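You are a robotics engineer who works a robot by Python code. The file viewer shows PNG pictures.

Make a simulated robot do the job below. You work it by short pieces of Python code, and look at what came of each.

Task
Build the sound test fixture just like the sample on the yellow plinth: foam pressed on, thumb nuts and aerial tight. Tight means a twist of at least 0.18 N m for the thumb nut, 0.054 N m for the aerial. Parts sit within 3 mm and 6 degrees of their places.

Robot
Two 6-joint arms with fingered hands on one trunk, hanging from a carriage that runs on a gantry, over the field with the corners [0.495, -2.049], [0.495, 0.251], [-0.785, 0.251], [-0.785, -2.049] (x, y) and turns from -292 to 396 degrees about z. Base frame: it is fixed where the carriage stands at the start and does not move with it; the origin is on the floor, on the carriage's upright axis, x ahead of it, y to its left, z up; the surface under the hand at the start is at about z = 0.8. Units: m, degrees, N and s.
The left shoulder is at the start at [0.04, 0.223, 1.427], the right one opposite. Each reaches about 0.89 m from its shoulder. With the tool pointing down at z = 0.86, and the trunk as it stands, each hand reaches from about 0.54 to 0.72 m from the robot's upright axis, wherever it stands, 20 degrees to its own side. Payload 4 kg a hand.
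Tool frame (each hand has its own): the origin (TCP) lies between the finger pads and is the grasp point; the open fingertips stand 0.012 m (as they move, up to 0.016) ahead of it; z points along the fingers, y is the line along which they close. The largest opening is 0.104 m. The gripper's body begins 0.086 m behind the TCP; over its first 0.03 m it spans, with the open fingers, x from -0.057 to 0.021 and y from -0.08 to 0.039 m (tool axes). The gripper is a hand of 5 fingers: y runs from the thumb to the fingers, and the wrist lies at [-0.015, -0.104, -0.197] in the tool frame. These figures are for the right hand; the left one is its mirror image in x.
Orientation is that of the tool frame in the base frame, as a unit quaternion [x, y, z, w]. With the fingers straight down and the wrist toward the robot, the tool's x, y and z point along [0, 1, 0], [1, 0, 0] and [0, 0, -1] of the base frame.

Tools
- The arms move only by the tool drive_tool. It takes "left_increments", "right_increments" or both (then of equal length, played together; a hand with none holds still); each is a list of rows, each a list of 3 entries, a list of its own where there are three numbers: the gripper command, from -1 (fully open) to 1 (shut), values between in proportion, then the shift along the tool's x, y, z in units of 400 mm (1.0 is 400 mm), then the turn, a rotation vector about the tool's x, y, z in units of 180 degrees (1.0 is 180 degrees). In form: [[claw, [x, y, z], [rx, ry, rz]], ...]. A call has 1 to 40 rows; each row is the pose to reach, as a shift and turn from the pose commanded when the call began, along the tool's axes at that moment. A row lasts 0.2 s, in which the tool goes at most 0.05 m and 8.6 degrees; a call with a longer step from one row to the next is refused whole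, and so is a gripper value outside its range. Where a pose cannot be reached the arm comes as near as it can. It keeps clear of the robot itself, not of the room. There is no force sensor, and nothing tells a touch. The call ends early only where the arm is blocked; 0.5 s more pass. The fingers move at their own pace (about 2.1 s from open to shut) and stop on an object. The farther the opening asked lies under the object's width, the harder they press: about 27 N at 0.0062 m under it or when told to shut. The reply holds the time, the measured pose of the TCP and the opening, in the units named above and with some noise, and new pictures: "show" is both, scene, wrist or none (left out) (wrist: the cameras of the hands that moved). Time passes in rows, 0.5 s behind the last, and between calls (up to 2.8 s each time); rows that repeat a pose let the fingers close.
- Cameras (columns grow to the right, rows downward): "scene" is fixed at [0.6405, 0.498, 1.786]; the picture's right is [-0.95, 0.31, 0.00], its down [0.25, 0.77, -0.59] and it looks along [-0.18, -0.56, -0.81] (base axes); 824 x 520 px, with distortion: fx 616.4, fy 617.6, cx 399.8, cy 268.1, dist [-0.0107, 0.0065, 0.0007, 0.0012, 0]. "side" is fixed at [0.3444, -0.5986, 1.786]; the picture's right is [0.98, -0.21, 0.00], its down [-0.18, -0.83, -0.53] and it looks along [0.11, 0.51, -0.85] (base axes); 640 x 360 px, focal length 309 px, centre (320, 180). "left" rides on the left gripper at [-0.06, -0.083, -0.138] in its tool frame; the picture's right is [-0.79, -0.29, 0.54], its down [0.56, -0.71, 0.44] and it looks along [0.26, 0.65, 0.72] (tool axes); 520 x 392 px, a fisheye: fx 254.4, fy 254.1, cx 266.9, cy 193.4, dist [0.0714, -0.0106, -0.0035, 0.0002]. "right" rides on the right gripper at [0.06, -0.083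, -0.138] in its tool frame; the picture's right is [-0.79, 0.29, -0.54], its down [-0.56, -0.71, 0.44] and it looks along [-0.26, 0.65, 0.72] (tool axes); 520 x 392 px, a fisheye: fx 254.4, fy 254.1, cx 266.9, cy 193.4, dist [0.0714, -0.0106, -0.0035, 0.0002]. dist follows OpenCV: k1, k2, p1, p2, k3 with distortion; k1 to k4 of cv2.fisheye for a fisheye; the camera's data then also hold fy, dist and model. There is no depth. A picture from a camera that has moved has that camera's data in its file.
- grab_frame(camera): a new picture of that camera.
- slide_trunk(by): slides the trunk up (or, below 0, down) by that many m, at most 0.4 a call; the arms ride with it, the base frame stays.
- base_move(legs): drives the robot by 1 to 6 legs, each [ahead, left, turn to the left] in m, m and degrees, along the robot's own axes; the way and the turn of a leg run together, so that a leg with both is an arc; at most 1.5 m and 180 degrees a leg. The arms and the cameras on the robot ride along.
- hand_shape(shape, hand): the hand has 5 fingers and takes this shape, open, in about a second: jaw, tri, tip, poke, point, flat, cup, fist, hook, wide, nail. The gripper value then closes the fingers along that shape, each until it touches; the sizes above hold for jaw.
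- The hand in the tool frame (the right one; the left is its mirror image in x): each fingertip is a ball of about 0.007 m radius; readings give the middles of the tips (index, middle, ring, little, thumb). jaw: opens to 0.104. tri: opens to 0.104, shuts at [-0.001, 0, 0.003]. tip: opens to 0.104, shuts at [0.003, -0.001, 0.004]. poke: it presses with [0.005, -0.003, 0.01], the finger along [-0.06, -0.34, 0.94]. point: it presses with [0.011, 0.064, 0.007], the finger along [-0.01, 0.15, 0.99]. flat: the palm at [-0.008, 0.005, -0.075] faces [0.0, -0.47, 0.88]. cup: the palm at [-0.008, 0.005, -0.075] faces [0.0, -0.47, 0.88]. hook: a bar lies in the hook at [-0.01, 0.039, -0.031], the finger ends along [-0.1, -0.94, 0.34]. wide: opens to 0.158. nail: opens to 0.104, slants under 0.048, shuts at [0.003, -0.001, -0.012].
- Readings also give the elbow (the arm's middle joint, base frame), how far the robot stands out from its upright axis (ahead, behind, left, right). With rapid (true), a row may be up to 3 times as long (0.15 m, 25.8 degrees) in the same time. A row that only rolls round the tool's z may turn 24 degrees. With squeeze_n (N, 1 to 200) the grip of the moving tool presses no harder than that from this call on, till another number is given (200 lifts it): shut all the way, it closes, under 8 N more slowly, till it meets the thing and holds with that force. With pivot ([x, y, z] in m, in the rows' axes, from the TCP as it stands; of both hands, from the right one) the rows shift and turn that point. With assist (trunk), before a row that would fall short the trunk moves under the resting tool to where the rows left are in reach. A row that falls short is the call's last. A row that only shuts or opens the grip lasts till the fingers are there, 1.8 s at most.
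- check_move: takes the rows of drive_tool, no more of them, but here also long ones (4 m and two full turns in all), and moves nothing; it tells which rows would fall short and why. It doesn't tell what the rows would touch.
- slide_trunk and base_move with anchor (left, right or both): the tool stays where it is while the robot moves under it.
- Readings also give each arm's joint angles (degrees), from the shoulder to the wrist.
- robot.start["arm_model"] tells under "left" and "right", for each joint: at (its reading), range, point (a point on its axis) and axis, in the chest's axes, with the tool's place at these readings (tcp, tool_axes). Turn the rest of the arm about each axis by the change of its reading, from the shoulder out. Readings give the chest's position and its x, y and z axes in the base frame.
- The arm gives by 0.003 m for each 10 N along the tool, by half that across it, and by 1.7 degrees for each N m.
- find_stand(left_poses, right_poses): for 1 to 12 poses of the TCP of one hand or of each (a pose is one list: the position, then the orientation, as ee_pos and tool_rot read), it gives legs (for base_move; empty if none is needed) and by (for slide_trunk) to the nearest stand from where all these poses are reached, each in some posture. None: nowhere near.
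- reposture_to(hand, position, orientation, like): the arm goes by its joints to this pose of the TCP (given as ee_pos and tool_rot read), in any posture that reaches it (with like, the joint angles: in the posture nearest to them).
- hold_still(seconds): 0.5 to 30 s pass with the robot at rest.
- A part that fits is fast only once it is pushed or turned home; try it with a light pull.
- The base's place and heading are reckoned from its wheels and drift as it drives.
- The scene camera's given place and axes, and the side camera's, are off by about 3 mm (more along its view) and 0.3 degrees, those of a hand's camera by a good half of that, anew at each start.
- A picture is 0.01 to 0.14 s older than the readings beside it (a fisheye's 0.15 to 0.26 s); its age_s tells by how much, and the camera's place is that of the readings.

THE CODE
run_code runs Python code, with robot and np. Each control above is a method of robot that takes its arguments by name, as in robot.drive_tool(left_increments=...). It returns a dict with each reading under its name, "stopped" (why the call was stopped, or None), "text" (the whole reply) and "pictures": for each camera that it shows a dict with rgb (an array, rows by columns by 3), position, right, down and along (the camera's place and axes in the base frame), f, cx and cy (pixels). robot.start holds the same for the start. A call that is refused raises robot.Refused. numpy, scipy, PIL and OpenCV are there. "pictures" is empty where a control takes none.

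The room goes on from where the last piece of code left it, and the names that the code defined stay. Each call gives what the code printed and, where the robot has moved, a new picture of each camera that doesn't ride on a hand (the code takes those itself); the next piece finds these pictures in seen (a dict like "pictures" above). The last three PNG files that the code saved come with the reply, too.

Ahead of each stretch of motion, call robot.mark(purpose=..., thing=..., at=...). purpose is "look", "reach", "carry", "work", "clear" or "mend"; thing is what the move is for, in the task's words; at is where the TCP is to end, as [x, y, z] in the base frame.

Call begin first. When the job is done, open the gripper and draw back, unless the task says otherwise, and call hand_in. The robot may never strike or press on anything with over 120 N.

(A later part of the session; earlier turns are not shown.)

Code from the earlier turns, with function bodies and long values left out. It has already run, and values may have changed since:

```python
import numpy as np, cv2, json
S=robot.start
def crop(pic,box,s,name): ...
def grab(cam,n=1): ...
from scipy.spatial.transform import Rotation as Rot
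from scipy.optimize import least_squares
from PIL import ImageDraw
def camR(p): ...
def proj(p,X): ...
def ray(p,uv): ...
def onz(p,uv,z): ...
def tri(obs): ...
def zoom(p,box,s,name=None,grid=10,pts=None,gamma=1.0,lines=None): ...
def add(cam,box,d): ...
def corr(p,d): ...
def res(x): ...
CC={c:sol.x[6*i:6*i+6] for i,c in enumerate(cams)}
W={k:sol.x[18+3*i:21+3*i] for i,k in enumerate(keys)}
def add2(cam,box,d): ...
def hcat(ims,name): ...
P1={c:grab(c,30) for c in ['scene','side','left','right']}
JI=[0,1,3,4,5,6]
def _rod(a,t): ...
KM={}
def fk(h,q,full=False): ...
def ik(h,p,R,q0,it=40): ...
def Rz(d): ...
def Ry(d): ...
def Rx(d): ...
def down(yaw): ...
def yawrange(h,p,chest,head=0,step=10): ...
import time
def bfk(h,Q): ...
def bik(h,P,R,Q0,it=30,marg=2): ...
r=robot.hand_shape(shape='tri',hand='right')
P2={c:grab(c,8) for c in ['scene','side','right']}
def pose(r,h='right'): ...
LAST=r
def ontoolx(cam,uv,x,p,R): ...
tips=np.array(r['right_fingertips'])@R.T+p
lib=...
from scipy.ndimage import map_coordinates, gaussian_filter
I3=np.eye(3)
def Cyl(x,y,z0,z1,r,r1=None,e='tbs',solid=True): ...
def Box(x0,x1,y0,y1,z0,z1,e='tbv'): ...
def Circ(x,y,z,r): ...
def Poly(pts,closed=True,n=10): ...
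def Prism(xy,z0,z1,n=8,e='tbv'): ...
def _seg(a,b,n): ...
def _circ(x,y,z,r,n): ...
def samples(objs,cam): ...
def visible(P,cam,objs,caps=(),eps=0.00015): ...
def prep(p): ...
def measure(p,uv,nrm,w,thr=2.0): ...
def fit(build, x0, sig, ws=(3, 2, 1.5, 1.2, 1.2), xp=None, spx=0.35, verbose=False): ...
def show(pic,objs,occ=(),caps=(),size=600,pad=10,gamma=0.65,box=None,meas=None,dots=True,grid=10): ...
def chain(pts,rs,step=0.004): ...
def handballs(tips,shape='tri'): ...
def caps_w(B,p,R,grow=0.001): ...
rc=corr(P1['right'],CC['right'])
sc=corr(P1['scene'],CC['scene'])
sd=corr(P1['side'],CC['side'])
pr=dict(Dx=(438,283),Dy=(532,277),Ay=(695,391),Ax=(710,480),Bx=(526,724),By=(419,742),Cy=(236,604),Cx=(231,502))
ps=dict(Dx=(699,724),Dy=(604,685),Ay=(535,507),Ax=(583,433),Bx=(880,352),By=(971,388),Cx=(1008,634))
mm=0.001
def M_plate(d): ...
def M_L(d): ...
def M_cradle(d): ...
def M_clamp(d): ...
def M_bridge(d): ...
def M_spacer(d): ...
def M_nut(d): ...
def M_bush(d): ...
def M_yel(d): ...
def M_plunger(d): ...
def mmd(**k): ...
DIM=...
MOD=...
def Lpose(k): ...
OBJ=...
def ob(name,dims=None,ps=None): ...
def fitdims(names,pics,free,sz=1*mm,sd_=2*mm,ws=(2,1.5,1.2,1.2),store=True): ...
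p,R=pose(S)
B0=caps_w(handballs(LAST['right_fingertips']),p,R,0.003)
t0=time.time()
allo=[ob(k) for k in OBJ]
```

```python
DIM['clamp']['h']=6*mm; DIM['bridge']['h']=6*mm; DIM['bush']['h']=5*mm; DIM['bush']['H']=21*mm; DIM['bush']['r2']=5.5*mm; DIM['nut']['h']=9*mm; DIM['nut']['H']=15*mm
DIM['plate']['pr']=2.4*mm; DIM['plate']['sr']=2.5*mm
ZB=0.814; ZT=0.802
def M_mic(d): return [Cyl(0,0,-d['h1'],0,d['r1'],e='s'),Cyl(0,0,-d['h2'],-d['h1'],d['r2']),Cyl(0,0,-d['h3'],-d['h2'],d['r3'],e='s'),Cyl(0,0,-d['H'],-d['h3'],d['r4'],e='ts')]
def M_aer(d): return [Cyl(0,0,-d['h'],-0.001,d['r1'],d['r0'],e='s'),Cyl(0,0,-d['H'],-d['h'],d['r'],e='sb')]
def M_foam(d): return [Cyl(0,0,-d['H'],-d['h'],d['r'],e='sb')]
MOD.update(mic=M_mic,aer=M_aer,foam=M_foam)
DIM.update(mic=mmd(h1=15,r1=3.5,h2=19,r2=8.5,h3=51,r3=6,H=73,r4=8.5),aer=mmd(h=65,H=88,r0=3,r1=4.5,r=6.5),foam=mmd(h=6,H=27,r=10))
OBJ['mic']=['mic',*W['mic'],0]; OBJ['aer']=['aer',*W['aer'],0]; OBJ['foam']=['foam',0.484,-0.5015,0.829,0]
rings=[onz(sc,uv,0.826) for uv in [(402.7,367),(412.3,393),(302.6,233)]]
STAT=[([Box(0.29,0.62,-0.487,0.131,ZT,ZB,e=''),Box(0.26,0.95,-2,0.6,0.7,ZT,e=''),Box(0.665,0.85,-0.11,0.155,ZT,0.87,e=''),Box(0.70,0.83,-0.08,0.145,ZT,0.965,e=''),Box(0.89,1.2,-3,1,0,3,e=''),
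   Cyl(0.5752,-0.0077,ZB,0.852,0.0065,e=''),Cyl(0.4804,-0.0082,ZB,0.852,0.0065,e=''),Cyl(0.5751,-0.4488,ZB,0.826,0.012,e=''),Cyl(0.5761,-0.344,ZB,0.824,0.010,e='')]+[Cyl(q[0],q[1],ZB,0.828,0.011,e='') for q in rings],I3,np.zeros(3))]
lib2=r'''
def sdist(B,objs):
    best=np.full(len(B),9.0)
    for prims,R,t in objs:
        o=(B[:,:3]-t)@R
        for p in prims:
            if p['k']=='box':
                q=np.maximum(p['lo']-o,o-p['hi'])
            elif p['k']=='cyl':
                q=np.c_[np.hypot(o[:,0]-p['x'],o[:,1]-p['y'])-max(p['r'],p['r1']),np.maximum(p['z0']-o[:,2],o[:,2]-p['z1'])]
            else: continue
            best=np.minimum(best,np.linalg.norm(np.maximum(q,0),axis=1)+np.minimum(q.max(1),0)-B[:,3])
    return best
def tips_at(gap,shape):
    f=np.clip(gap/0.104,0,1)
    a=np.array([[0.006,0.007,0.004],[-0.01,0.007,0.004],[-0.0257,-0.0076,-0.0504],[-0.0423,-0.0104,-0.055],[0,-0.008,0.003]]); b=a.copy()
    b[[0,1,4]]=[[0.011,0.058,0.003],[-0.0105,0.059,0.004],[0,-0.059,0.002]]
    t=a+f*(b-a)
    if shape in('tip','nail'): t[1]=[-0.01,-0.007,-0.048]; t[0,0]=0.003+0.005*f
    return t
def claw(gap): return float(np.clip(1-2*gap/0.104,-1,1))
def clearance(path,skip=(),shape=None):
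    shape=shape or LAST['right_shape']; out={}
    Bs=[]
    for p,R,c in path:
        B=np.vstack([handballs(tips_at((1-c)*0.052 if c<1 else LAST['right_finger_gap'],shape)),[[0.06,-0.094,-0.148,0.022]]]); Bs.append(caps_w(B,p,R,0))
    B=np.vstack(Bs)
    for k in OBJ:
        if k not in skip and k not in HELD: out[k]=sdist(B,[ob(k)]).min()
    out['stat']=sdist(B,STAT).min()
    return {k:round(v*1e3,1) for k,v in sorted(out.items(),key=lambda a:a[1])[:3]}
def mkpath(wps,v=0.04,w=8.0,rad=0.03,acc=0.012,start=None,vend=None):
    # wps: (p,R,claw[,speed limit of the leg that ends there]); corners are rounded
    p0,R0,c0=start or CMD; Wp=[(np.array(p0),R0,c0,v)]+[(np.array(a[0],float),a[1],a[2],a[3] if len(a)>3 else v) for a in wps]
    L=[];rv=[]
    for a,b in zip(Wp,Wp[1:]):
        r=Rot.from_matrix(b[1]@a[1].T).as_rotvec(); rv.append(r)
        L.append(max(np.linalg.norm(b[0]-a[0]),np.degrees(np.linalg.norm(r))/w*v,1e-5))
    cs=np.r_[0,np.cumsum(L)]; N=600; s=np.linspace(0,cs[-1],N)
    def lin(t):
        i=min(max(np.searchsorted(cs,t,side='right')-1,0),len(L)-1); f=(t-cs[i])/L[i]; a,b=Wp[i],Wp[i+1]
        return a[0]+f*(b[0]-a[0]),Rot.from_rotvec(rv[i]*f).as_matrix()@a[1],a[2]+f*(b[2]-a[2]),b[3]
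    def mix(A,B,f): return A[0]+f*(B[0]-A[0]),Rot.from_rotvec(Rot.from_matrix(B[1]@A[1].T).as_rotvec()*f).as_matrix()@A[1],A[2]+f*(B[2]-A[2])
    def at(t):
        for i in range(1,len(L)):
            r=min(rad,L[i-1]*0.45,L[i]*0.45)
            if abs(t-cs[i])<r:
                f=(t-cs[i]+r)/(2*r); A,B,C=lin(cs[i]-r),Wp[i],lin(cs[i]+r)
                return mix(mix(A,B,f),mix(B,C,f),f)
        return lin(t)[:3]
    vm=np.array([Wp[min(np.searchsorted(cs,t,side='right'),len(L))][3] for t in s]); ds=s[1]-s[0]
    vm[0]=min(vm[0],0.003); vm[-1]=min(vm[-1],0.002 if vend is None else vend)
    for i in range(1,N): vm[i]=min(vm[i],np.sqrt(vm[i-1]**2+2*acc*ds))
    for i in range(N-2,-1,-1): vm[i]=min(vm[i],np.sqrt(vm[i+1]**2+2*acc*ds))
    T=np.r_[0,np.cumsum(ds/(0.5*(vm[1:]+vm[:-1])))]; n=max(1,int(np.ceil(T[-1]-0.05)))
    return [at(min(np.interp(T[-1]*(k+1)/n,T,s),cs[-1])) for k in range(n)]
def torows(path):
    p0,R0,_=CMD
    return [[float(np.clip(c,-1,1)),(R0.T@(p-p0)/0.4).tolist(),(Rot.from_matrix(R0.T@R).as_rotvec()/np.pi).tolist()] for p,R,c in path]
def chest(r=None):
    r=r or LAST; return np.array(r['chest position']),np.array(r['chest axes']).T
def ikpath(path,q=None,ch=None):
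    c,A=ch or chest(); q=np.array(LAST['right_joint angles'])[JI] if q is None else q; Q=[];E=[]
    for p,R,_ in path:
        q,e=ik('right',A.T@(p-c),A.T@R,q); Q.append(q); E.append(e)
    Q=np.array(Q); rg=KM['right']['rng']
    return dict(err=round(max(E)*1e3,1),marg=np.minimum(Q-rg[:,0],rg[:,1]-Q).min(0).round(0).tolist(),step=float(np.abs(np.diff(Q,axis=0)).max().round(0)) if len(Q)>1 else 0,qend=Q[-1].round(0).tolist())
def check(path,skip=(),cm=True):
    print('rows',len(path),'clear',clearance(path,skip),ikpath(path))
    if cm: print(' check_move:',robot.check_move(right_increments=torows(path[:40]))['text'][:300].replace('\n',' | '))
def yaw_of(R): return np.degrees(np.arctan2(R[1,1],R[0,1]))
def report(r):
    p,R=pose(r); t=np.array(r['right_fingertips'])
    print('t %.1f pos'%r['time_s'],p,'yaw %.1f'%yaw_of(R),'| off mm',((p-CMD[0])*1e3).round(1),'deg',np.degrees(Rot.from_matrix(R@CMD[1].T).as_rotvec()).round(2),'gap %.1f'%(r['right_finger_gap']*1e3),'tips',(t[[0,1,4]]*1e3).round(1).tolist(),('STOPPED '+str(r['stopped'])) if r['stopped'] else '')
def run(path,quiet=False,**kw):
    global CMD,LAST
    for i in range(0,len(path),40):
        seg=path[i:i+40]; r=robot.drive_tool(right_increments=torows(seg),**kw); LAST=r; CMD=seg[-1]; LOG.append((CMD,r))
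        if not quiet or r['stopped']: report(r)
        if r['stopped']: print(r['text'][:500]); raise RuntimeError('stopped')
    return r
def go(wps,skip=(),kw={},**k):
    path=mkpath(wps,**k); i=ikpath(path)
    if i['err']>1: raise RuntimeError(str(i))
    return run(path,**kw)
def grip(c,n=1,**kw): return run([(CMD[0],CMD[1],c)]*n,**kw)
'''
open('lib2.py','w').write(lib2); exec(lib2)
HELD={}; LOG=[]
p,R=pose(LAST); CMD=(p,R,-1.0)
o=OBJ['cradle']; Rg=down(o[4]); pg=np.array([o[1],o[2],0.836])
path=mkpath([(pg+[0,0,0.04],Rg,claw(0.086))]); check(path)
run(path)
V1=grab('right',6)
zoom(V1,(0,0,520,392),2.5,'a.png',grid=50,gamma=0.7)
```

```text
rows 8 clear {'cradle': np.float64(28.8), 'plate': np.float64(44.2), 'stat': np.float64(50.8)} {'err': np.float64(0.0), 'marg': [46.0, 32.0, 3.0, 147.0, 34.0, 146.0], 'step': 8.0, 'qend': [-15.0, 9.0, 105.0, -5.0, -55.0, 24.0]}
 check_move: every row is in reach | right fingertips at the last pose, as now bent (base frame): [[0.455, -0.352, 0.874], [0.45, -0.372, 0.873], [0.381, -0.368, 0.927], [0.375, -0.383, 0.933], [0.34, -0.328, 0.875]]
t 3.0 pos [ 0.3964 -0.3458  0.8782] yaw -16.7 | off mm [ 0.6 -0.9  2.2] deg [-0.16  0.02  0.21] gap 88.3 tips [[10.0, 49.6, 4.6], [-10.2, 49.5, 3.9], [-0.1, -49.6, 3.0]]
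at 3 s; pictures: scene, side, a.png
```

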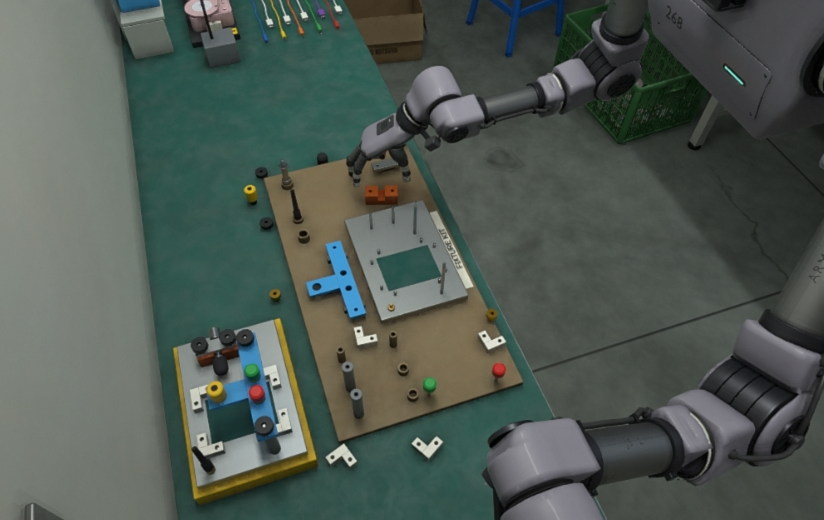

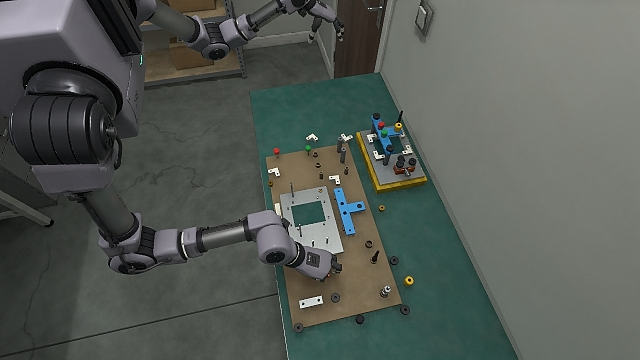

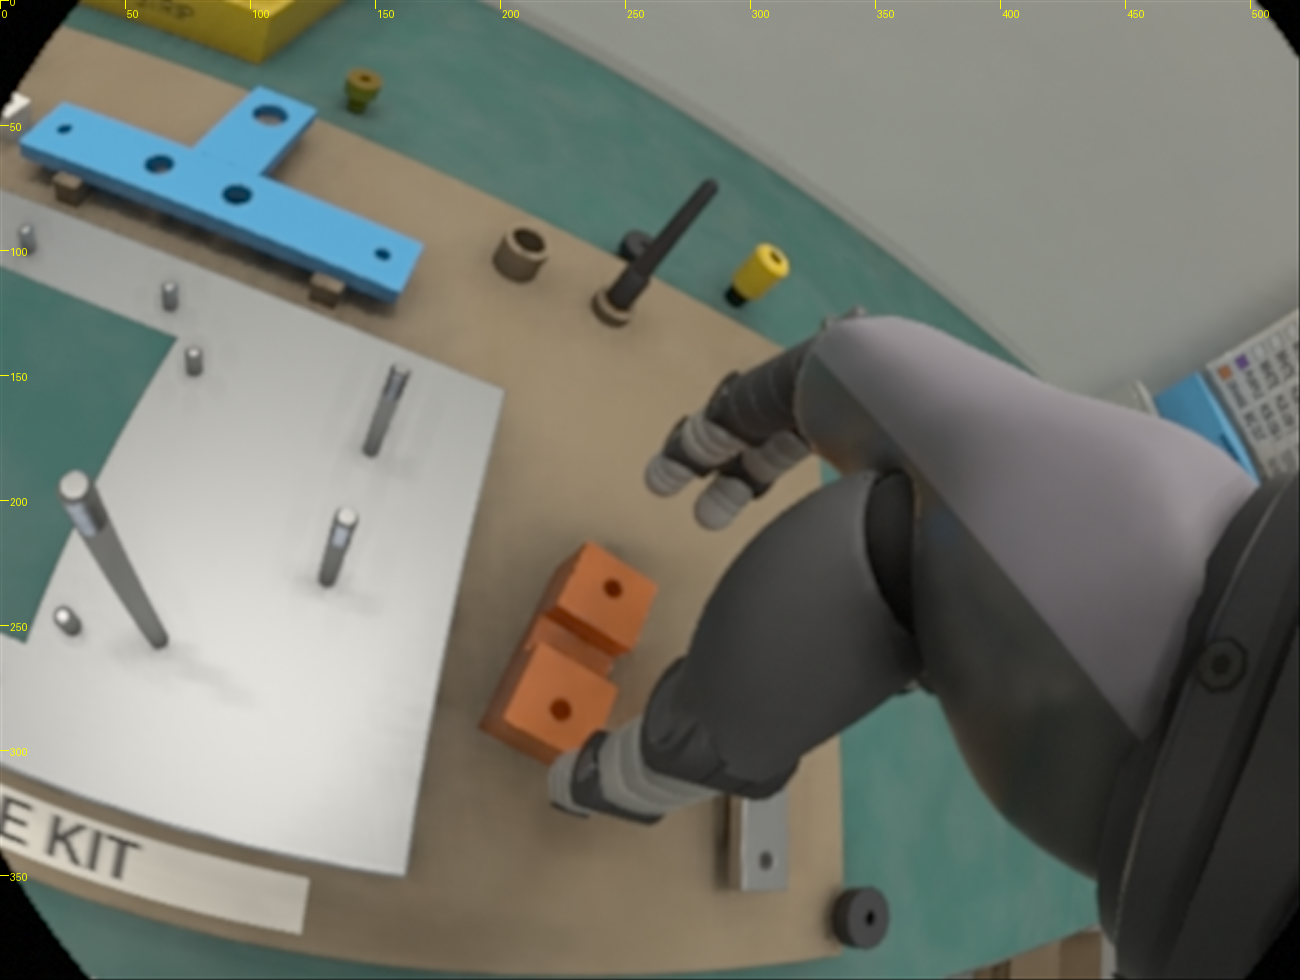

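```python
p,R=pose(LAST)
print(R.T@(V1['position']-p), camR(V1)@R)
V1b=grab('right',6); print(V1['position'],V1b['position'],V1['along'],V1b['along'])
hcat([zoom(V1b,(15,175,80,270),8,gamma=0.9),zoom(V1b,(115,135,180,245),7,gamma=0.9)],'a.png')
hcat([zoom(V1b,(125,20,165,50),10,gamma=0.7),zoom(V1b,(230,60,325,140),8,gamma=0.6)],'b.png')
print(LAST['text'])
```

```text
[ 0.0603 -0.0852 -0.1388] [[-0.7893  0.2905 -0.541 ]
 [-0.5588 -0.7052  0.4365]
 [-0.2547  0.6468  0.7189]]
[ 0.3321 -0.2632  1.0168] [ 0.3321 -0.2632  1.0168] [ 0.5463 -0.4315 -0.7179] [ 0.5463 -0.4315 -0.7179]
time_s: 3.0
left_ee_pos: [0.5926, 0.424, 1.0758]
left_tool_rot: [0.707, 0.707, -0.001, 0.0]
left_finger_gap: 0.1037
left_shape: jaw
left_fingertips: [[-0.0109, 0.0571, 0.0032], [0.0097, 0.0591, 0.004], [0.0301, 0.0582, -0.0007], [0.055, 0.0554, -0.0178], [-0.0001, -0.0586, 0.0015]]
left_joint angles: [25.0, 25.1, 0.0, 92.0, 24.9, -79.8, 0.9]
left_elbow: [0.1979, 0.3705, 1.1562]
right_ee_pos: [0.3964, -0.3458, 0.8782]
right_tool_rot: [0.802, 0.597, -0.001, 0.001]
right_finger_gap: 0.0883
right_shape: tri
right_fingertips: [[0.01, 0.0496, 0.0046], [-0.0102, 0.0495, 0.0039], [-0.0266, -0.0069, -0.0561], [-0.0425, -0.0099, -0.062], [-0.0001, -0.0496, 0.003]]
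right_joint angles: [-15.2, 9.1, 0.0, 105.2, -5.0, -55.2, 23.3]
right_elbow: [-0.0162, -0.2789, 1.0959]
right joints allow a turn about the tool's z of: [120.0, -140.0]
trunk travel left (down, up): [-0.6, 0.2]
robot x, y, heading: [0.0005, -0.0018, 0.3]
stands out: [0.668, 0.094, 0.487, 0.412]
chest position: [-0.0003, 0.0002, 1.4274]
chest axes: [[1.0, 0.0, 0.0], [0.0, 1.0, 0.0], [0.0, 0.0, 1.0]]
at 3 s; pictures: a.png, b.png
```

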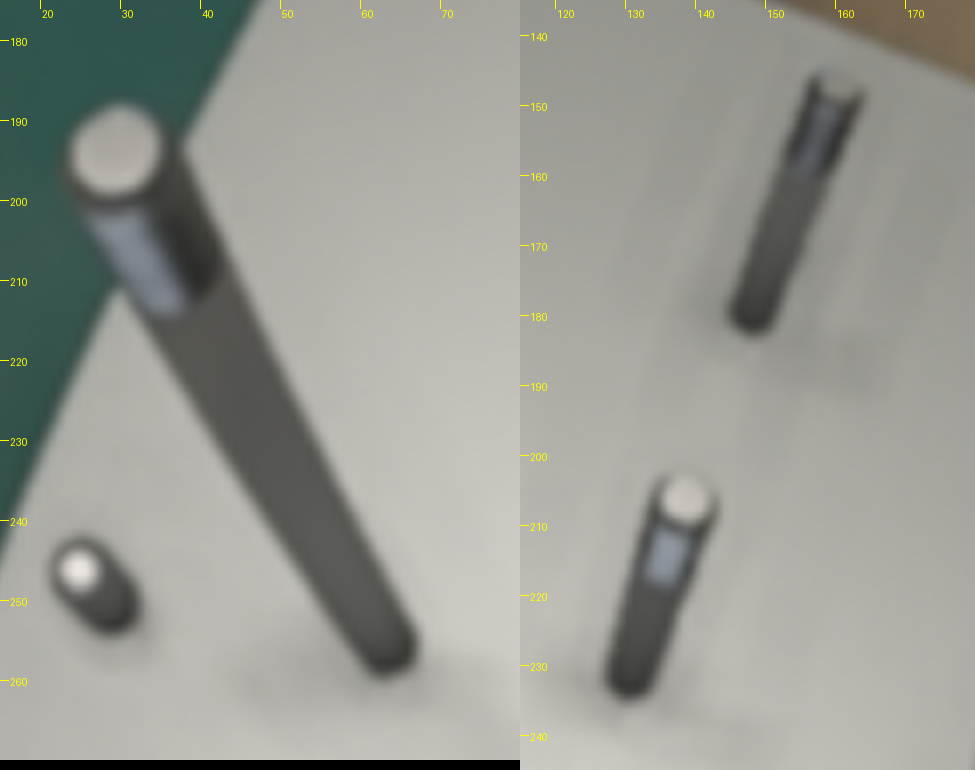

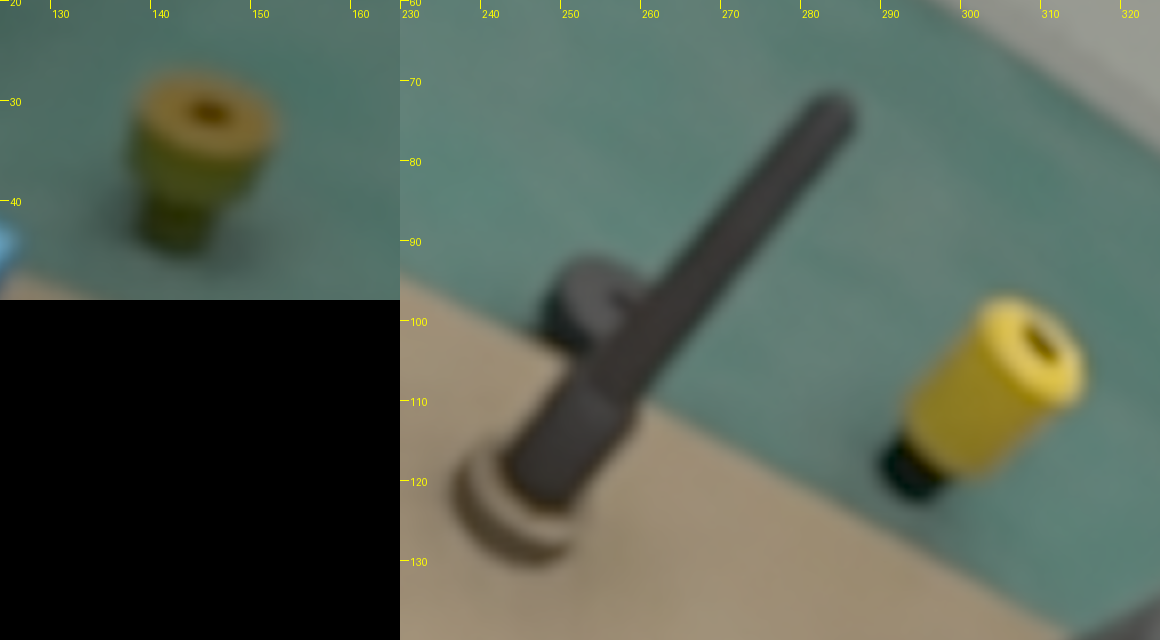

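```python
r=robot.hold_still(seconds=0.5); LAST=r; report(r); print(r['right_joint angles'],r['chest position'])
p,R=pose(r); V1b=grab('right',6); print(V1b['position'],R.T@(V1b['position']-p), camR(V1b)@R)
c,A=chest(); pf,Rf=fk('right',np.array(r['right_joint angles'])[JI]); print(c+A@pf)
```

```text
t 3.5 pos [ 0.3964 -0.3459  0.8781] yaw -17.1 | off mm [ 0.6 -1.   2.1] deg [-0.07  0.09 -0.2 ] gap 87.7 tips [[10.0, 49.6, 4.6], [-10.2, 49.5, 3.9], [-0.6, -50.3, 2.9]] 
[-15.1, 8.9, 0.0, 105.1, -5.5, -55.3, 23.9] [-0.0003, 0.0002, 1.4274]
[ 0.334  -0.2635  1.0166] [ 0.0602 -0.084  -0.1385] [[-0.7897  0.2879 -0.5417]
 [-0.5572 -0.7062  0.4369]
 [-0.2568  0.6468  0.7181]]
[ 0.3957 -0.3451  0.8784]
at 4 s; pictures: scene, side
```

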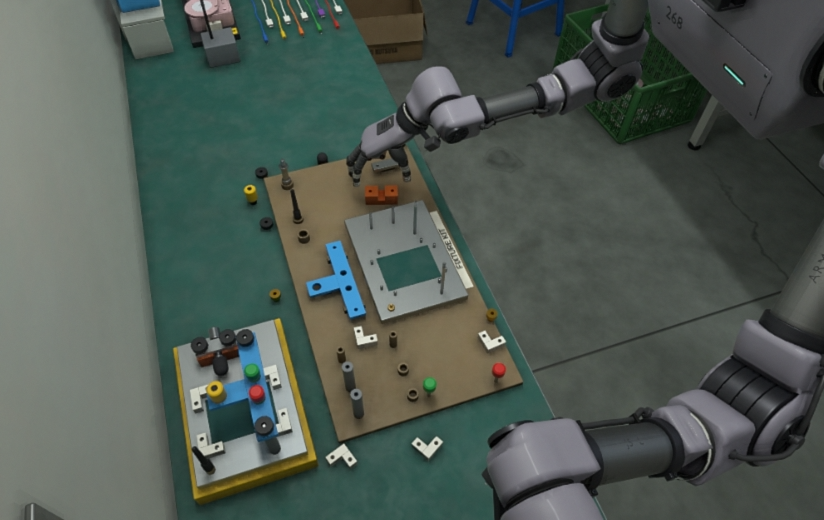

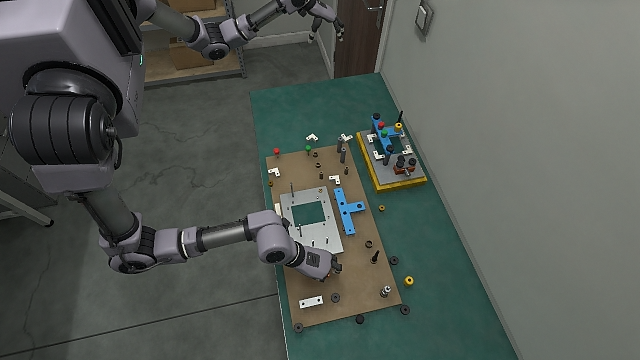

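```python
DIM['bush']['h']=12*mm
def M_plate(d):
    o=[Box(-d['px'],d['px'],-d['py'],d['py'],-0.010,0,e='t')]
    cy=d['wc']; o.append(Poly([(-d['wx'],cy-d['wy'],d['wz']),(d['wx'],cy-d['wy'],d['wz']),(d['wx'],cy+d['wy'],d['wz']),(-d['wx'],cy+d['wy'],d['wz'])],n=14))
    for sx in(-1,1):
        for sy in(-1,1):
            for a,b in((d['p1x'],d['p1y']),(d['p1x']+d['pd'],d['p1y']-d['pd'])):
                c=Cyl(sx*a,cy+sy*b,0,d['ph'],d['pr'],e='sb'); c['ns']=3; c['n']=10; o.append(c)
    for x,y,h in [(d['lx'],cy-d['ls'],d['lh']),(d['lx'],cy+d['ls'],d['lh']),(d['sx']-0.023,d['sy'],d['sh']),(d['sx']+0.023,d['sy'],d['sh'])]:
        c=Cyl(x,y,0,h,d['sr'],e='sbt'); c['n']=12; c['ns']=12; o.append(c)
    o.append(Cyl(d['ax'],d['ay'],0,d['ah'],d['ar'],e='sb'))
    return o
MOD['plate']=M_plate
CT=np.array([0.0602,-0.0832,-0.1386]); CR=camR(P2['right'])@pose(S)[1]   # camera in the tool frame (as given)
def tool_from(cam):
    R=camR(cam).T@CR; return cam['position']-R@CT,R
def withcaps(pic,r=None,grow=0.0015):
    r=r or LAST; p,R=tool_from(pic); pic['tips']=np.array(r['right_fingertips']); pic['caps']=caps_w(handballs(pic['tips']),p,R,grow); pic['tcp_read']=pose(r); prep(pic); return pic
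withcaps(V1b); withcaps(V1); V0=withcaps(P2['right'],dict(LAST,right_fingertips=tips_at(0.104,'tri')))
for v in (P1['scene'],P1['side']): prep(v)
def localize(pic,names,x0=None,sp=2*mm,sa=0.3,ws=(3,2,1.5,1.2,1.2)):
    os_=[ob(k) for k in names]; occ=[ob(k) for k in OBJ if k not in names and k not in HELD]
    x,inf=fit(lambda x:[(corr(pic,x),os_,occ,pic['caps'])],np.zeros(6) if x0 is None else x0,[sp]*3+[np.radians(sa)]*3,ws)
    return x,inf
names=['plate','cradle','bridge','nut4','nut3','nut2','bush2','L1','clamp','yel']
for v in (V0,V1,V1b):
    x,inf=localize(v,names); v['x']=x; print((x[:3]*1e3).round(2),np.degrees(x[3:]).round(3),inf['n'],round(inf['med'],2))
show(corr(V1b,x),[ob(k) for k in names+['aer']],caps=V1b['caps'],size=1300,box=(0,0,380,392),grid=50).save('a.png')
```

```text
[ 1.18 -0.28 -0.49] [ 0.083  0.125 -0.066] 1164 0.15
[ 1.68 -1.42 -0.68] [0.21  0.204 0.072] 896 0.23
[ 0.52 -0.72 -1.33] [0.128 0.144 0.105] 897 0.25
at 4 s; pictures: a.png
```

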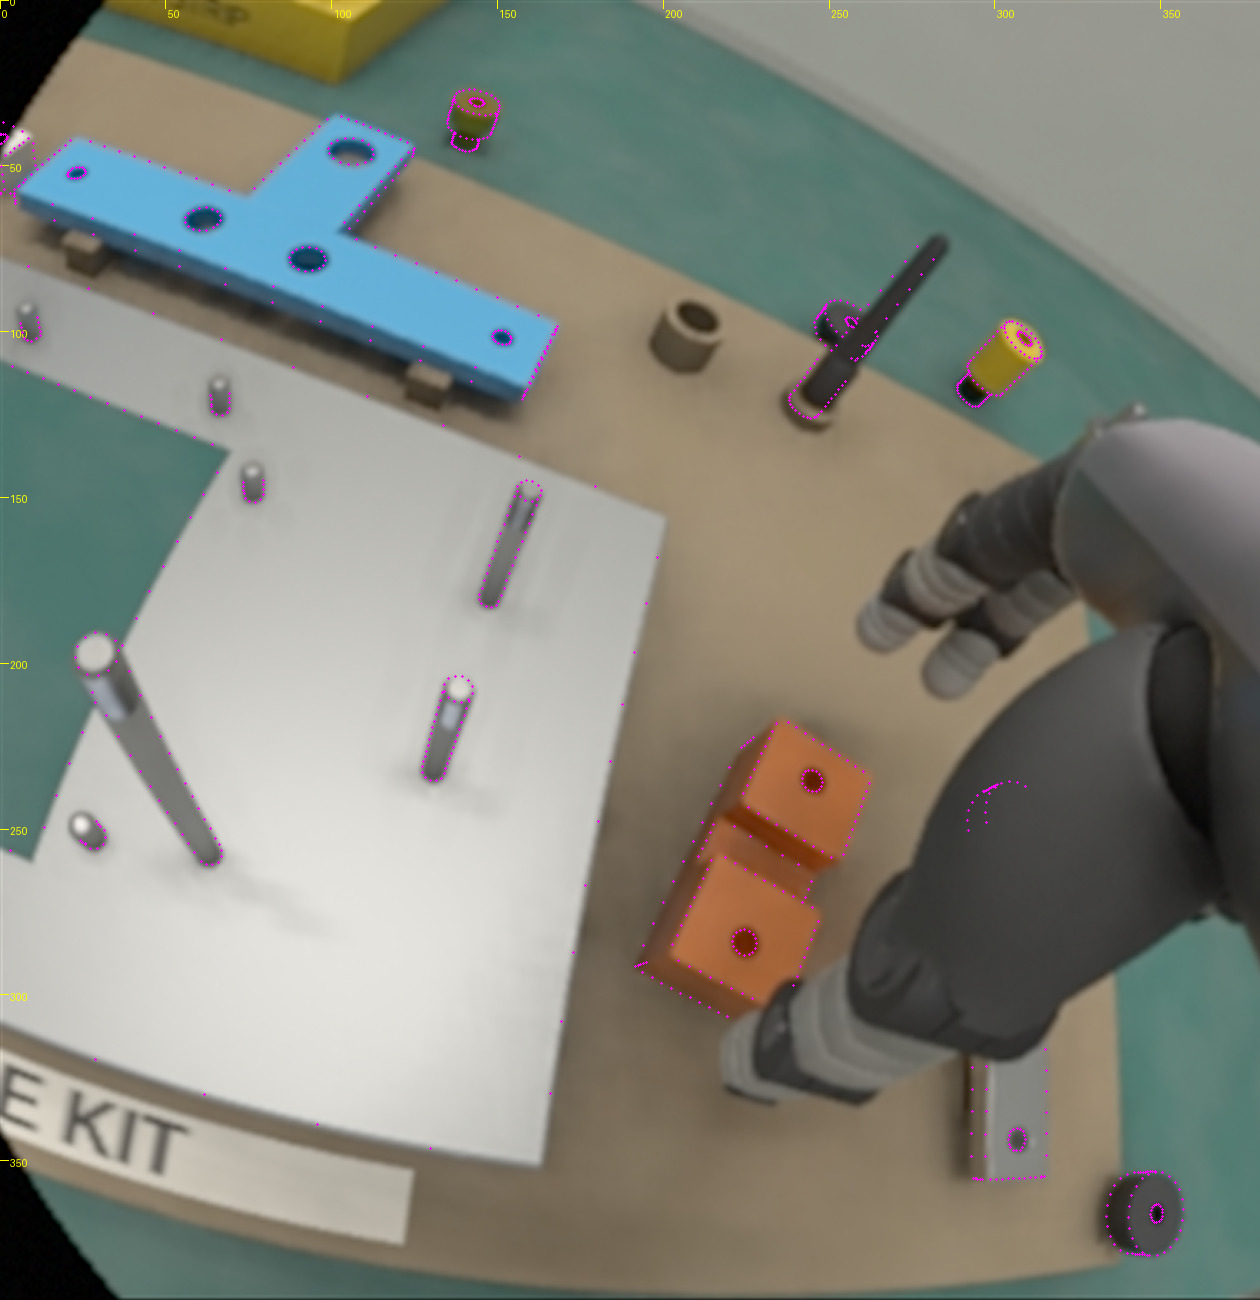

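```python
lib3=r'''
_hb=handballs
def handballs(tips,shape='tri'):
    f=np.clip((tips[0][1]-0.007)/0.051,0,1)
    return np.vstack([_hb(tips),[[0,-0.027-0.012*f,-0.067,0.0165],[0,-0.028-0.006*f,-0.078,0.016],[0,-0.025-0.018*f,-0.056,0.0135]]])
def BA(views,free,ws=(1.5,1.2,1.0),fixobj=(),verbose=True):
    # views: dict(pic, x, names, sp, sa); free: {type:[dims]}
    names=sorted({k for v in views for k in v['names']}); idx={}; x0=[]; sg=[]; pr=[]
    def addp(key,val,s,prior=None): idx[key]=len(x0); x0.append(val); sg.append(s); pr.append(val if prior is None else prior)
    for i,v in enumerate(views):
        for j in range(6): addp(('v',i,j),v['x'][j],v['sp'] if j<3 else np.radians(v['sa']),v.get('xp',np.zeros(6))[j])
    for k in names:
        for j in range(4): addp(('o',k,j),ALL[k][1+j],[2*mm,2*mm,2*mm,2][j]*(0.01 if k in fixobj else 1))
    for t in free:
        for f in free[t]: addp(('d',t,f),DIM[t][f],1*mm)
    x=np.array(x0); sg=np.array(sg); pr=np.array(pr)
    def mk(k,x):
        t=ALL[k][0]; d=dict(DIM[t]); d.update({f:x[idx['d',t,f]] for f in free.get(t,())}); i=idx['o',k,0]
        return (MOD[t](d),Rz(x[i+3]),x[i:i+3])
    for w in ws:
        Js=[];Rs=[];Ws=[];tags=[]
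        for i,v in enumerate(views):
            iv=idx['v',i,0]; pic=corr(v['pic'],x[iv:iv+6]); cam=pic['position']; os_={k:mk(k,x) for k in v['names']}
            pics=[corr(v['pic'],x[iv:iv+6]+np.eye(6)[j]*sg[iv+j]*0.01) for j in range(6)]
            for k,o in os_.items():
                P,T=samples([o],cam); uv=proj(pic,P); H,Wd=pic['rgb'].shape[:2]
                ok=(uv[:,0]>3)&(uv[:,0]<Wd-4)&(uv[:,1]>3)&(uv[:,1]<H-4)&((P-cam)@camR(pic)[2]>0.02)
                if ok.sum()<6: continue
                ok&=visible(P,cam,list(os_.values()),pic.get('caps',())); ii=np.where(ok)[0]
                if len(ii)<6: continue
                uv=uv[ii]; tg=proj(pic,P[ii]+1e-4*T[ii])-uv; tg/=np.linalg.norm(tg,axis=1)[:,None]+1e-12; nr=np.c_[-tg[:,1],tg[:,0]]
                off,wt=measure(pic,uv,nr,w); J=np.zeros((len(ii),len(x)))
                for j in range(6): J[:,iv+j]=((proj(pics[j],P[ii])-uv)*nr).sum(1)/0.01
                t=ALL[k][0]
                for j in [idx['o',k,a] for a in range(4)]+[idx['d',t,f] for f in free.get(t,())]:
                    y=x.copy(); y[j]+=sg[j]*0.01; J[:,j]=((proj(pic,samples([mk(k,y)],cam)[0][ii])-uv)*nr).sum(1)/0.01
                Js.append(J); Rs.append(-off); Ws.append(wt*v.get('w',1)*(2 if t=='plate' else 1)); tags+=[i]*len(ii)
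        J=np.vstack(Js); r0=np.concatenate(Rs); wt=np.concatenate(Ws); u=np.zeros(len(x)); tags=np.array(tags)
        for it in range(10):
            r=r0+J@u; ww=wt/(1+(r/0.3)**2)/0.5**2; Hh=J.T@(J*ww[:,None])+np.eye(len(x)); u=np.linalg.solve(Hh,-J.T@(ww*r0)+(pr-x)/sg)
        x=x+u*sg
    for i,v in enumerate(views):
        v['x']=x[idx['v',i,0]:idx['v',i,0]+6].copy()
        if verbose: print('view',i,(v['x'][:3]*1e3).round(2),np.degrees(v['x'][3:]).round(3),'med %.2f'%np.median(np.abs(r[(tags==i)&(wt>0)])))
    for k in names: ALL[k][1:]=list(x[idx['o',k,0]:idx['o',k,0]+4])
    for t in free:
        DIM[t].update({f:x[idx['d',t,f]] for f in free[t]})
        if verbose: print(t,' '.join('%s=%.1f'%(f,DIM[t][f]*1e3) for f in DIM[t]))
'''
open('lib3.py','w').write(lib3); exec(lib3)
ALL=dict(OBJ)
for v in (V1,V1b): withcaps(v)
withcaps(V0,dict(LAST,right_fingertips=tips_at(0.104,'tri')))
P1['side']['caps']=sd['caps']
nm=list(OBJ)
VIEWS=[dict(pic=P1['scene'],x=CC['scene'].copy(),names=nm,sp=3*mm,sa=0.3),dict(pic=P1['side'],x=CC['side'].copy(),names=nm,sp=3*mm,sa=0.3,w=0.5)]+[dict(pic=v,x=v['x'].copy(),names=nm,sp=1.5*mm,sa=0.2) for v in(V0,V1,V1b)]
FREE=dict(plate=[f for f in DIM['plate'] if f not in('ph','ah')],L=list(DIM['L']),cradle=list(DIM['cradle']),clamp=list(DIM['clamp']),bridge=list(DIM['bridge']),spacer=list(DIM['spacer']),nut=['h','r','hr'],bush=list(DIM['bush']),yel=list(DIM['yel']),plunger=list(DIM['plunger']),aer=['r0','r1','r'],foam=['r'])
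t0=time.time(); BA(VIEWS,FREE,ws=(2,1.5,1.2,1.0)); print(time.time()-t0)
for k in OBJ: print(k,np.array(OBJ[k][1:]))
for v in VIEWS[2:]:
    c=corr(v['pic'],v['x']); p,R=tool_from(c); print(p,yaw_of(R),R[:,2])
```

```text
view 0 [ 3.78  0.69 -0.68] [ 0.341 -0.091 -0.196] med 0.12
view 1 [0.01 0.12 3.59] [ 0.229 -0.16  -0.016] med 0.16
view 2 [-0.08 -0.4  -1.14] [ 0.095 -0.055 -0.025] med 0.17
view 3 [ 1.1  -1.11 -0.41] [0.16  0.112 0.029] med 0.11
view 4 [-0.04 -0.4  -1.1 ] [0.077 0.052 0.069] med 0.11
plate px=84.1 py=123.6 wc=30.2 wx=52.8 wy=39.7 wz=-0.0 p1x=43.7 p1y=50.6 pd=20.0 ph=7.0 pr=2.8 ls=74.9 lx=-38.8 lh=93.0 sr=2.8 sx=16.2 sy=-84.6 sh=45.2 ax=60.1 ay=107.4 ah=5.0 ar=6.7
L w=14.6 l=36.5 h=14.9 ha=27.2 hb=7.3 hr=2.8
cradle a=34.1 b=15.0 h=26.1 g=7.1 gd=13.4 hr=3.3
clamp a=33.8 b=11.3 h=6.7 hr=3.1
bridge w=15.4 e=88.0 y5=3.6 sw=16.2 sl=72.6 h=7.4 r1=2.8 r2=5.6 y2=-11.1 y3=25.6 x5=55.5 r5=7.7
spacer h=77.2 r=8.8 hr=2.8
nut h=8.9 H=15.0 r=13.2 r2=7.0 hr=2.8
bush h=9.1 H=20.6 r=9.6 r2=5.6 hr=3.0
yel h=28.6 H=42.3 r=11.2 r2=7.2 hr=4.3
plunger h=13.8 H=48.9 r=10.7 r2=3.0
aer h=65.0 H=88.0 r0=3.5 r1=5.1 r=7.0
foam h=6.0 H=27.0 r=11.5
15.543789386749268
plate [ 0.4037 -0.1782  0.8303  0.0803]
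cradle [  0.3959  -0.3448   0.8395 -16.9473]
clamp [ 0.3559 -0.4275  0.8294  0.6205]
bridge [ 0.5256 -0.1627  0.8331  0.0567]
L1 [   0.543    -0.0191    0.8286 -185.5111]
L2 [   0.329     0.0627    0.8289 -173.4078]
L3 [ 0.6123  0.139   0.8168 19.0111]
L4 [   0.4914    0.2052    0.8159 -150.0832]
sp1 [ 0.5754  0.0471  0.8909 -0.0014]
sp2 [ 0.5754  0.097   0.8906 -0.0023]
nut1 [ 0.6219 -0.5051  0.8159 -0.0018]
nut2 [ 0.6398 -0.3594  0.8159  0.0003]
nut3 [ 0.429  -0.4308  0.8275  0.0016]
nut4 [ 0.3078 -0.4872  0.8274  0.0053]
bush1 [ 0.2948 -0.001   0.8341 -0.0003]
bush2 [ 0.6587 -0.1765  0.8221 -0.0019]
yel [ 0.6548 -0.433   0.8454 -0.0013]
green [ 0.4542  0.1038  0.8633 -0.0004]
red [0.3367 0.1164 0.8648 0.0004]
mic [ 0.5757 -0.4478  0.8893  0.0001]
aer [ 0.5758 -0.3454  0.9042 -0.0001]
foam [ 0.4847 -0.502   0.8304  0.0001]
[ 0.3608 -0.3309  1.0764] -0.012512825343876408 [-0.0007 -0.0009 -1.    ]
[ 0.395  -0.3449  0.8793] -16.61927962291182 [-0.0026  0.0009 -1.    ]
[ 0.3953 -0.3448  0.8788] -17.137505406373577 [-0.0018  0.0005 -1.    ]
at 4 s; pictures: none, as the robot has not moved
```

```python
HE=(VIEWS[2]['x']+VIEWS[4]['x'])/2
c=corr(V1b,HE); pt=np.array([0.3956,-0.3450,0.8784]); 
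lib4=r'''
def TW(cam):
    R=camR(cam).T@CR; return cam['position']-R@CT2,R
def view(n=5):
    v=grab('right',n); withcaps(v); v['c']=corr(v,WC(v)); v['p'],v['R']=TW(v['c']); v['cmd']=CMD; return v
def WC(v): return HE
def sync(v,rot=True):
    global OFFP,OFFR
    OFFP=CMD[0]-v['p']; OFFR=CMD[1]@v['R'].T
    print('true',v['p'],'yaw %.2f'%yaw_of(v['R']),'z',v['R'][:,2],'OFF',(OFFP*1e3).round(1),np.degrees(Rot.from_matrix(OFFR).as_rotvec()).round(2))
def T(p,R,c,v=None):
    w=(np.array(p,float)+OFFP,OFFR@R,c); return w if v is None else w+(v,)
def settle(path,n=2): return path+[path[-1]]*n
def fithand(name,v,ps0,R0,sp=(1.5*mm,1.5*mm,0.4*mm),sa=(1,1,2),others=(),ws=(3,2,1.5,1.2,1.0),dims=None):
    # pose of a held part: position ps0 and orientation R0 in the world, seen in v (corrected camera v['c']) and in other pictures
    t=OBJ[name][0]; pr=MOD[t](dims or DIM[t]); occ=[ob(k) for k in OBJ if k!=name and k not in HELD]
    def mk(x): return (pr,Rot.from_rotvec(np.radians(x[3:])).as_matrix()@R0,ps0+x[:3])
    x,inf=fit(lambda x:[(q,[mk(x)],occ,v['caps']) for q in (v['c'],)+tuple(others)],np.zeros(6),list(sp)+list(sa),ws)
    print(name,'shift',(x[:3]*1e3).round(2),'rot',x[3:].round(2),'n',inf['n'],'med %.2f'%inf['med'],'sd',(inf['sd'][:3]*1e3).round(2),inf['sd'][3:].round(2))
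    return mk(x)
def hold(name,v,o): HELD[name]=(v['R'].T@(o[2]-v['p']),v['R'].T@o[1]); print(' in hand',(HELD[name][0]*1e3).round(2),'axis',HELD[name][1][:,2])
def heldpose(name,v): return v['p']+v['R']@HELD[name][0],v['R']@HELD[name][1]
def tcp_for(name,pos,Ro):
    t,Rh=HELD[name]; R=Ro@Rh.T; return np.array(pos)-R@t,R
def relocal(v,names,sp=0.7*mm,sa=0.1,ws=(2,1.5,1.2,1.0),extra=()):
    os_=[ob(k) for k in names]; occ=[ob(k) for k in OBJ if k not in names and k not in HELD]+list(extra)
    for k in HELD:
        pp,RR=heldpose(k,v); occ.append((MOD[OBJ[k][0]](DIM[OBJ[k][0]]),RR,pp))
    c0=v['c']; x,inf=fit(lambda x:[(corr(c0,x),os_,occ,v['caps'])],np.zeros(6),[sp]*3+[np.radians(sa)]*3,ws)
    v['c']=corr(c0,x); p0=v['p']; v['p'],v['R']=TW(v['c'])
    print('relocal tcp shift',((v['p']-p0)*1e3).round(2),np.degrees(x[3:]).round(2),'n',inf['n'],'med %.2f'%inf['med'])
def fixed(cam,n=10):
    q=corr(grab(cam,n),VIEWS[0 if cam=='scene' else 1]['x']); prep(q); return q
def onplate(x,y,z=0):
    o=OBJ['plate']; return np.array(o[1:4])+Rz(o[4])@np.array([x,y,z])
'''
open('lib4.py','w').write(lib4); exec(lib4)
Rt=camR(c).T@CR; CT2=Rt.T@(c['position']-pt); print(CT2)
v=view(); sync(v)
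o=OBJ['cradle']; pg=np.array([o[1],o[2],0.8365]); Rg=down(o[4])
path=mkpath([T(pg,Rg,claw(0.082))],v=0.02); check(path,cm=False); run(path)
grip(1,squeeze_n=16)
v=view(); sync(v)
oc=fithand('cradle',v,np.array(o[1:4]),Rz(o[4]),sa=(0.5,0.5,2)); hold('cradle',v,oc)
show(v['c'],[oc],caps=v['caps'],size=800,pad=30).save('a.png')
```

```text
[ 0.0602 -0.0836 -0.1391]
true [ 0.3956 -0.345   0.8784] yaw -17.20 z [-0.0012  0.0001 -1.    ] OFF [ 0.2  0.1 -2.4] [-0.01 -0.07  0.31]
rows 4 clear {'cradle': np.float64(3.9), 'stat': np.float64(9.0), 'plate': np.float64(21.5)} {'err': np.float64(0.0), 'marg': [51.0, 31.0, 41.0, 157.0, 61.0, 148.0], 'step': 3.0, 'qend': [-14.0, 8.0, 96.0, -7.0, -47.0, 24.0]}
t 4.8 pos [ 0.3968 -0.3455  0.8336] yaw -16.7 | off mm [ 0.7 -0.8 -0.5] deg [-0.04  0.32 -0.04] gap 82.2 tips [[9.5, 48.5, 4.1], [-10.5, 46.9, 4.5], [0.0, -48.3, 2.0]] 
t 6.1 pos [ 0.3967 -0.345   0.8335] yaw -16.7 | off mm [ 0.6 -0.3 -0.6] deg [-0.04  0.32 -0.04] gap 65.7 tips [[9.8, 40.1, 4.2], [-9.7, 39.5, 3.8], [0.2, -39.8, 3.2]] 
true [ 0.3974 -0.3444  0.8348] yaw -16.77 z [-0.0038 -0.0001 -1.    ] OFF [-1.4 -0.3 -0.7] [ 0.   -0.29  0.14]
cradle shift [-0.28  0.43 -0.3 ] rot [-0.07  0.14 -0.47] n 107 med 0.17 sd [0.12 0.14 0.27] [0.2  0.22 0.13]
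 in hand [-0.55 -1.8  -4.47] axis [ 0.0006 -0.0017 -1.    ]
at 6 s; pictures: scene, side, a.png
```

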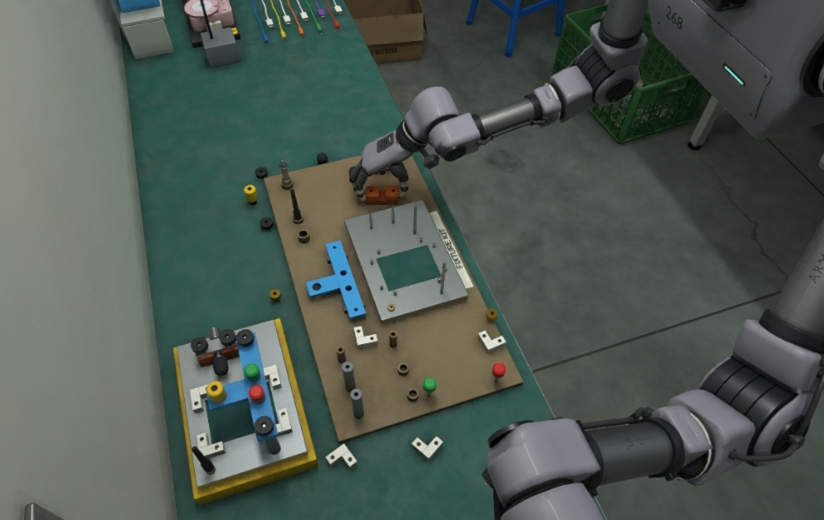

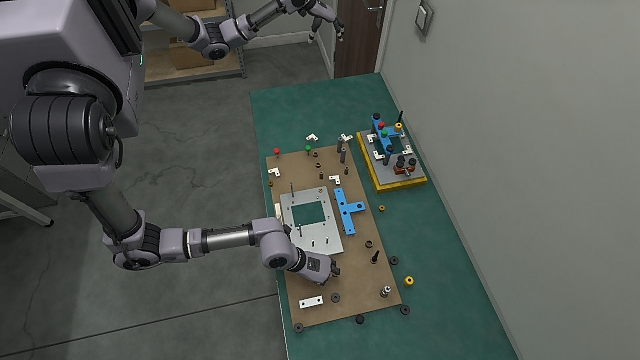

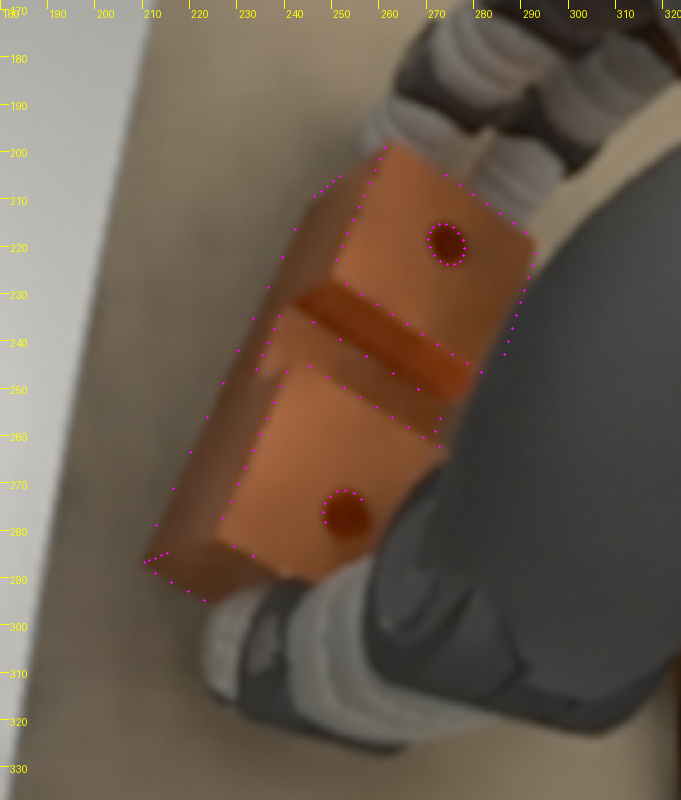

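```python
V2=v
def sph_fit(pic,cen,r,arc):
    # silhouette of a ball; fit its centre across the line of sight and its radius
    c=np.array(cen); 
    for w in(3,2,1.5):
        d=c-pic['position']; D=np.linalg.norm(d); d/=D; e1=np.cross(camR(pic)[1],d); e1/=np.linalg.norm(e1); e2=np.cross(d,e1)
        a=np.radians(np.linspace(*arc,30)); u=np.cos(a)[:,None]*e1+np.sin(a)[:,None]*e2
        uv=proj(pic,c+r*u); n=proj(pic,c+(r+1e-4)*u)-uv; s=np.linalg.norm(n,axis=1)/1e-4; n/=np.linalg.norm(n,axis=1)[:,None]
        off,wt=measure(pic,uv,n,w); A=np.c_[np.cos(a),np.sin(a),np.ones(30)]
        x=least_squares(lambda x:np.r_[wt*(A@x-off/s*1e3),0.3*x[2]],np.zeros(3),loss='cauchy',f_scale=0.2).x*1e-3
        c=c+x[0]*e1+x[1]*e2; r+=x[2]
    return c,r
for vv in (V1b,V0):
    c=corr(vv,HE); prep(c); p,R=TW(c)
    for i,arc in((0,(60,220)),(1,(40,220))):
        cen,r=sph_fit(c,p+R@vv['tips'][i],0.007,arc); print(i,((R.T@(cen-p)-vv['tips'][i])*1e3).round(2),round(r*1e3,2))
names=['plate','bridge','nut4','nut2','bush2','clamp','yel']
relocal(V2,names); print(V2['p'])
c,A=chest(); pf,Rf=fk('right',np.array(LAST['right_joint angles'])[JI]); print('fk',c+A@pf,Rf[:,2],yaw_of(Rf))
```

```text
0 [ 0.72 -0.02  0.26] 6.7
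1 [ 0.58 -0.43  0.68] 6.78
0 [ 0.35 -0.17  0.29] 6.87
1 [ 0.73 -0.3   0.67] 6.82
relocal tcp shift [-0.96  0.04  0.08] [-0.16  0.11  0.04] n 684 med 0.16
[ 0.3965 -0.3443  0.8348]
fk [ 0.3955 -0.3444  0.8341] [-0.0035  0.0013 -1.    ] -16.568891070316802
at 6 s; pictures: none, as the robot has not moved
```

```python
dC=np.array([0.6,-0.25,0.5])*mm; CT2=CT2-dC
HELD['cradle']=(HELD['cradle'][0]-dC,HELD['cradle'][1]); V2['p'],V2['R']=TW(V2['c']); sync(V2)
OFFP=np.array([-0.3,-0.2,-1.0])*mm; OFFR=I3
D=DIM['plate']; ZP=OBJ['plate'][3]; yp=OBJ['plate'][4]
seat=onplate(D['sx'],D['sy'],DIM['cradle']['h'])
ph,Rh=tcp_for('cradle',seat+[0,0,D['sh']+0.005],Rz(yp))
robot.mark(purpose='carry',thing='orange microphone cradle',at=tcp_for('cradle',seat,Rz(yp))[0].tolist())
path=settle(mkpath([(CMD[0]+[0,0,0.072],CMD[1],1),T(ph,Rh,1)],v=0.03,rad=0.035)); check(path,cm=False)
run(path)
def aim(name,seat,Rs,names,others=(),sp=(1.5*mm,1.5*mm,0.3*mm),sa=(0.7,0.7,2),**k):
    global v,oc
    v=view(8); relocal(v,names); sync(v)
    oc=fithand(name,v,*heldpose(name,v),sp=sp,sa=sa,others=others,**k); hold(name,v,oc)
    print(' part - seat mm',((oc[2]-seat)*1e3).round(2),'rot',np.degrees(Rot.from_matrix(oc[1]@Rs.T).as_rotvec()).round(2))
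aim('cradle',seat,Rz(yp),['plate','bridge','nut4','clamp'])
show(v['c'],[oc,ob('plate')],caps=v['caps'],size=900,box=(120,150,330,340),grid=20).save('a.png')
```

```text
true [ 0.3964 -0.3437  0.8343] yaw -16.62 z [-0.0024  0.0012 -1.    ] OFF [-0.4 -1.  -0.2] [-0.08 -0.21 -0.02]
rows 10 clear {'stat': np.float64(16.8), 'plate': np.float64(18.5), 'nut3': np.float64(45.5)} {'err': np.float64(0.0), 'marg': [51.0, 22.0, 34.0, 158.0, 53.0, 148.0], 'step': 7.0, 'qend': [-10.0, -1.0, 109.0, -1.0, -62.0, -1.0]}
t 8.2 pos [ 0.4221 -0.2608  0.9005] yaw 0.5 | off mm [ 0.9  1.  -0.1] deg [-0.03  0.07 -0.24] gap 61.8 tips [[9.3, 37.7, 4.5], [-10.1, 38.0, 4.6], [-0.4, -38.7, 2.8]] 
relocal tcp shift [ 0.79  1.12 -0.21] [ 0.    0.08 -0.01] n 498 med 0.13
true [ 0.4218 -0.2596  0.9008] yaw 0.48 z [-0.0031 -0.0003 -1.    ] OFF [-0.6 -2.2 -0.2] [ 0.05 -0.08  0.24]
cradle shift [ 0.52 -0.2  -0.02] rot [ 0.42 -0.1  -0.33] n 107 med 0.15 sd [0.13 0.09 0.22] [0.2  0.22 0.12]
 in hand [-1.35 -1.04 -4.95] axis [-0.0067 -0.0036 -1.    ]
 part - seat mm [ 0.84  1.85 49.34] rot [ 0.37 -0.02 -0.57]
at 8 s; pictures: scene, side, a.png
```

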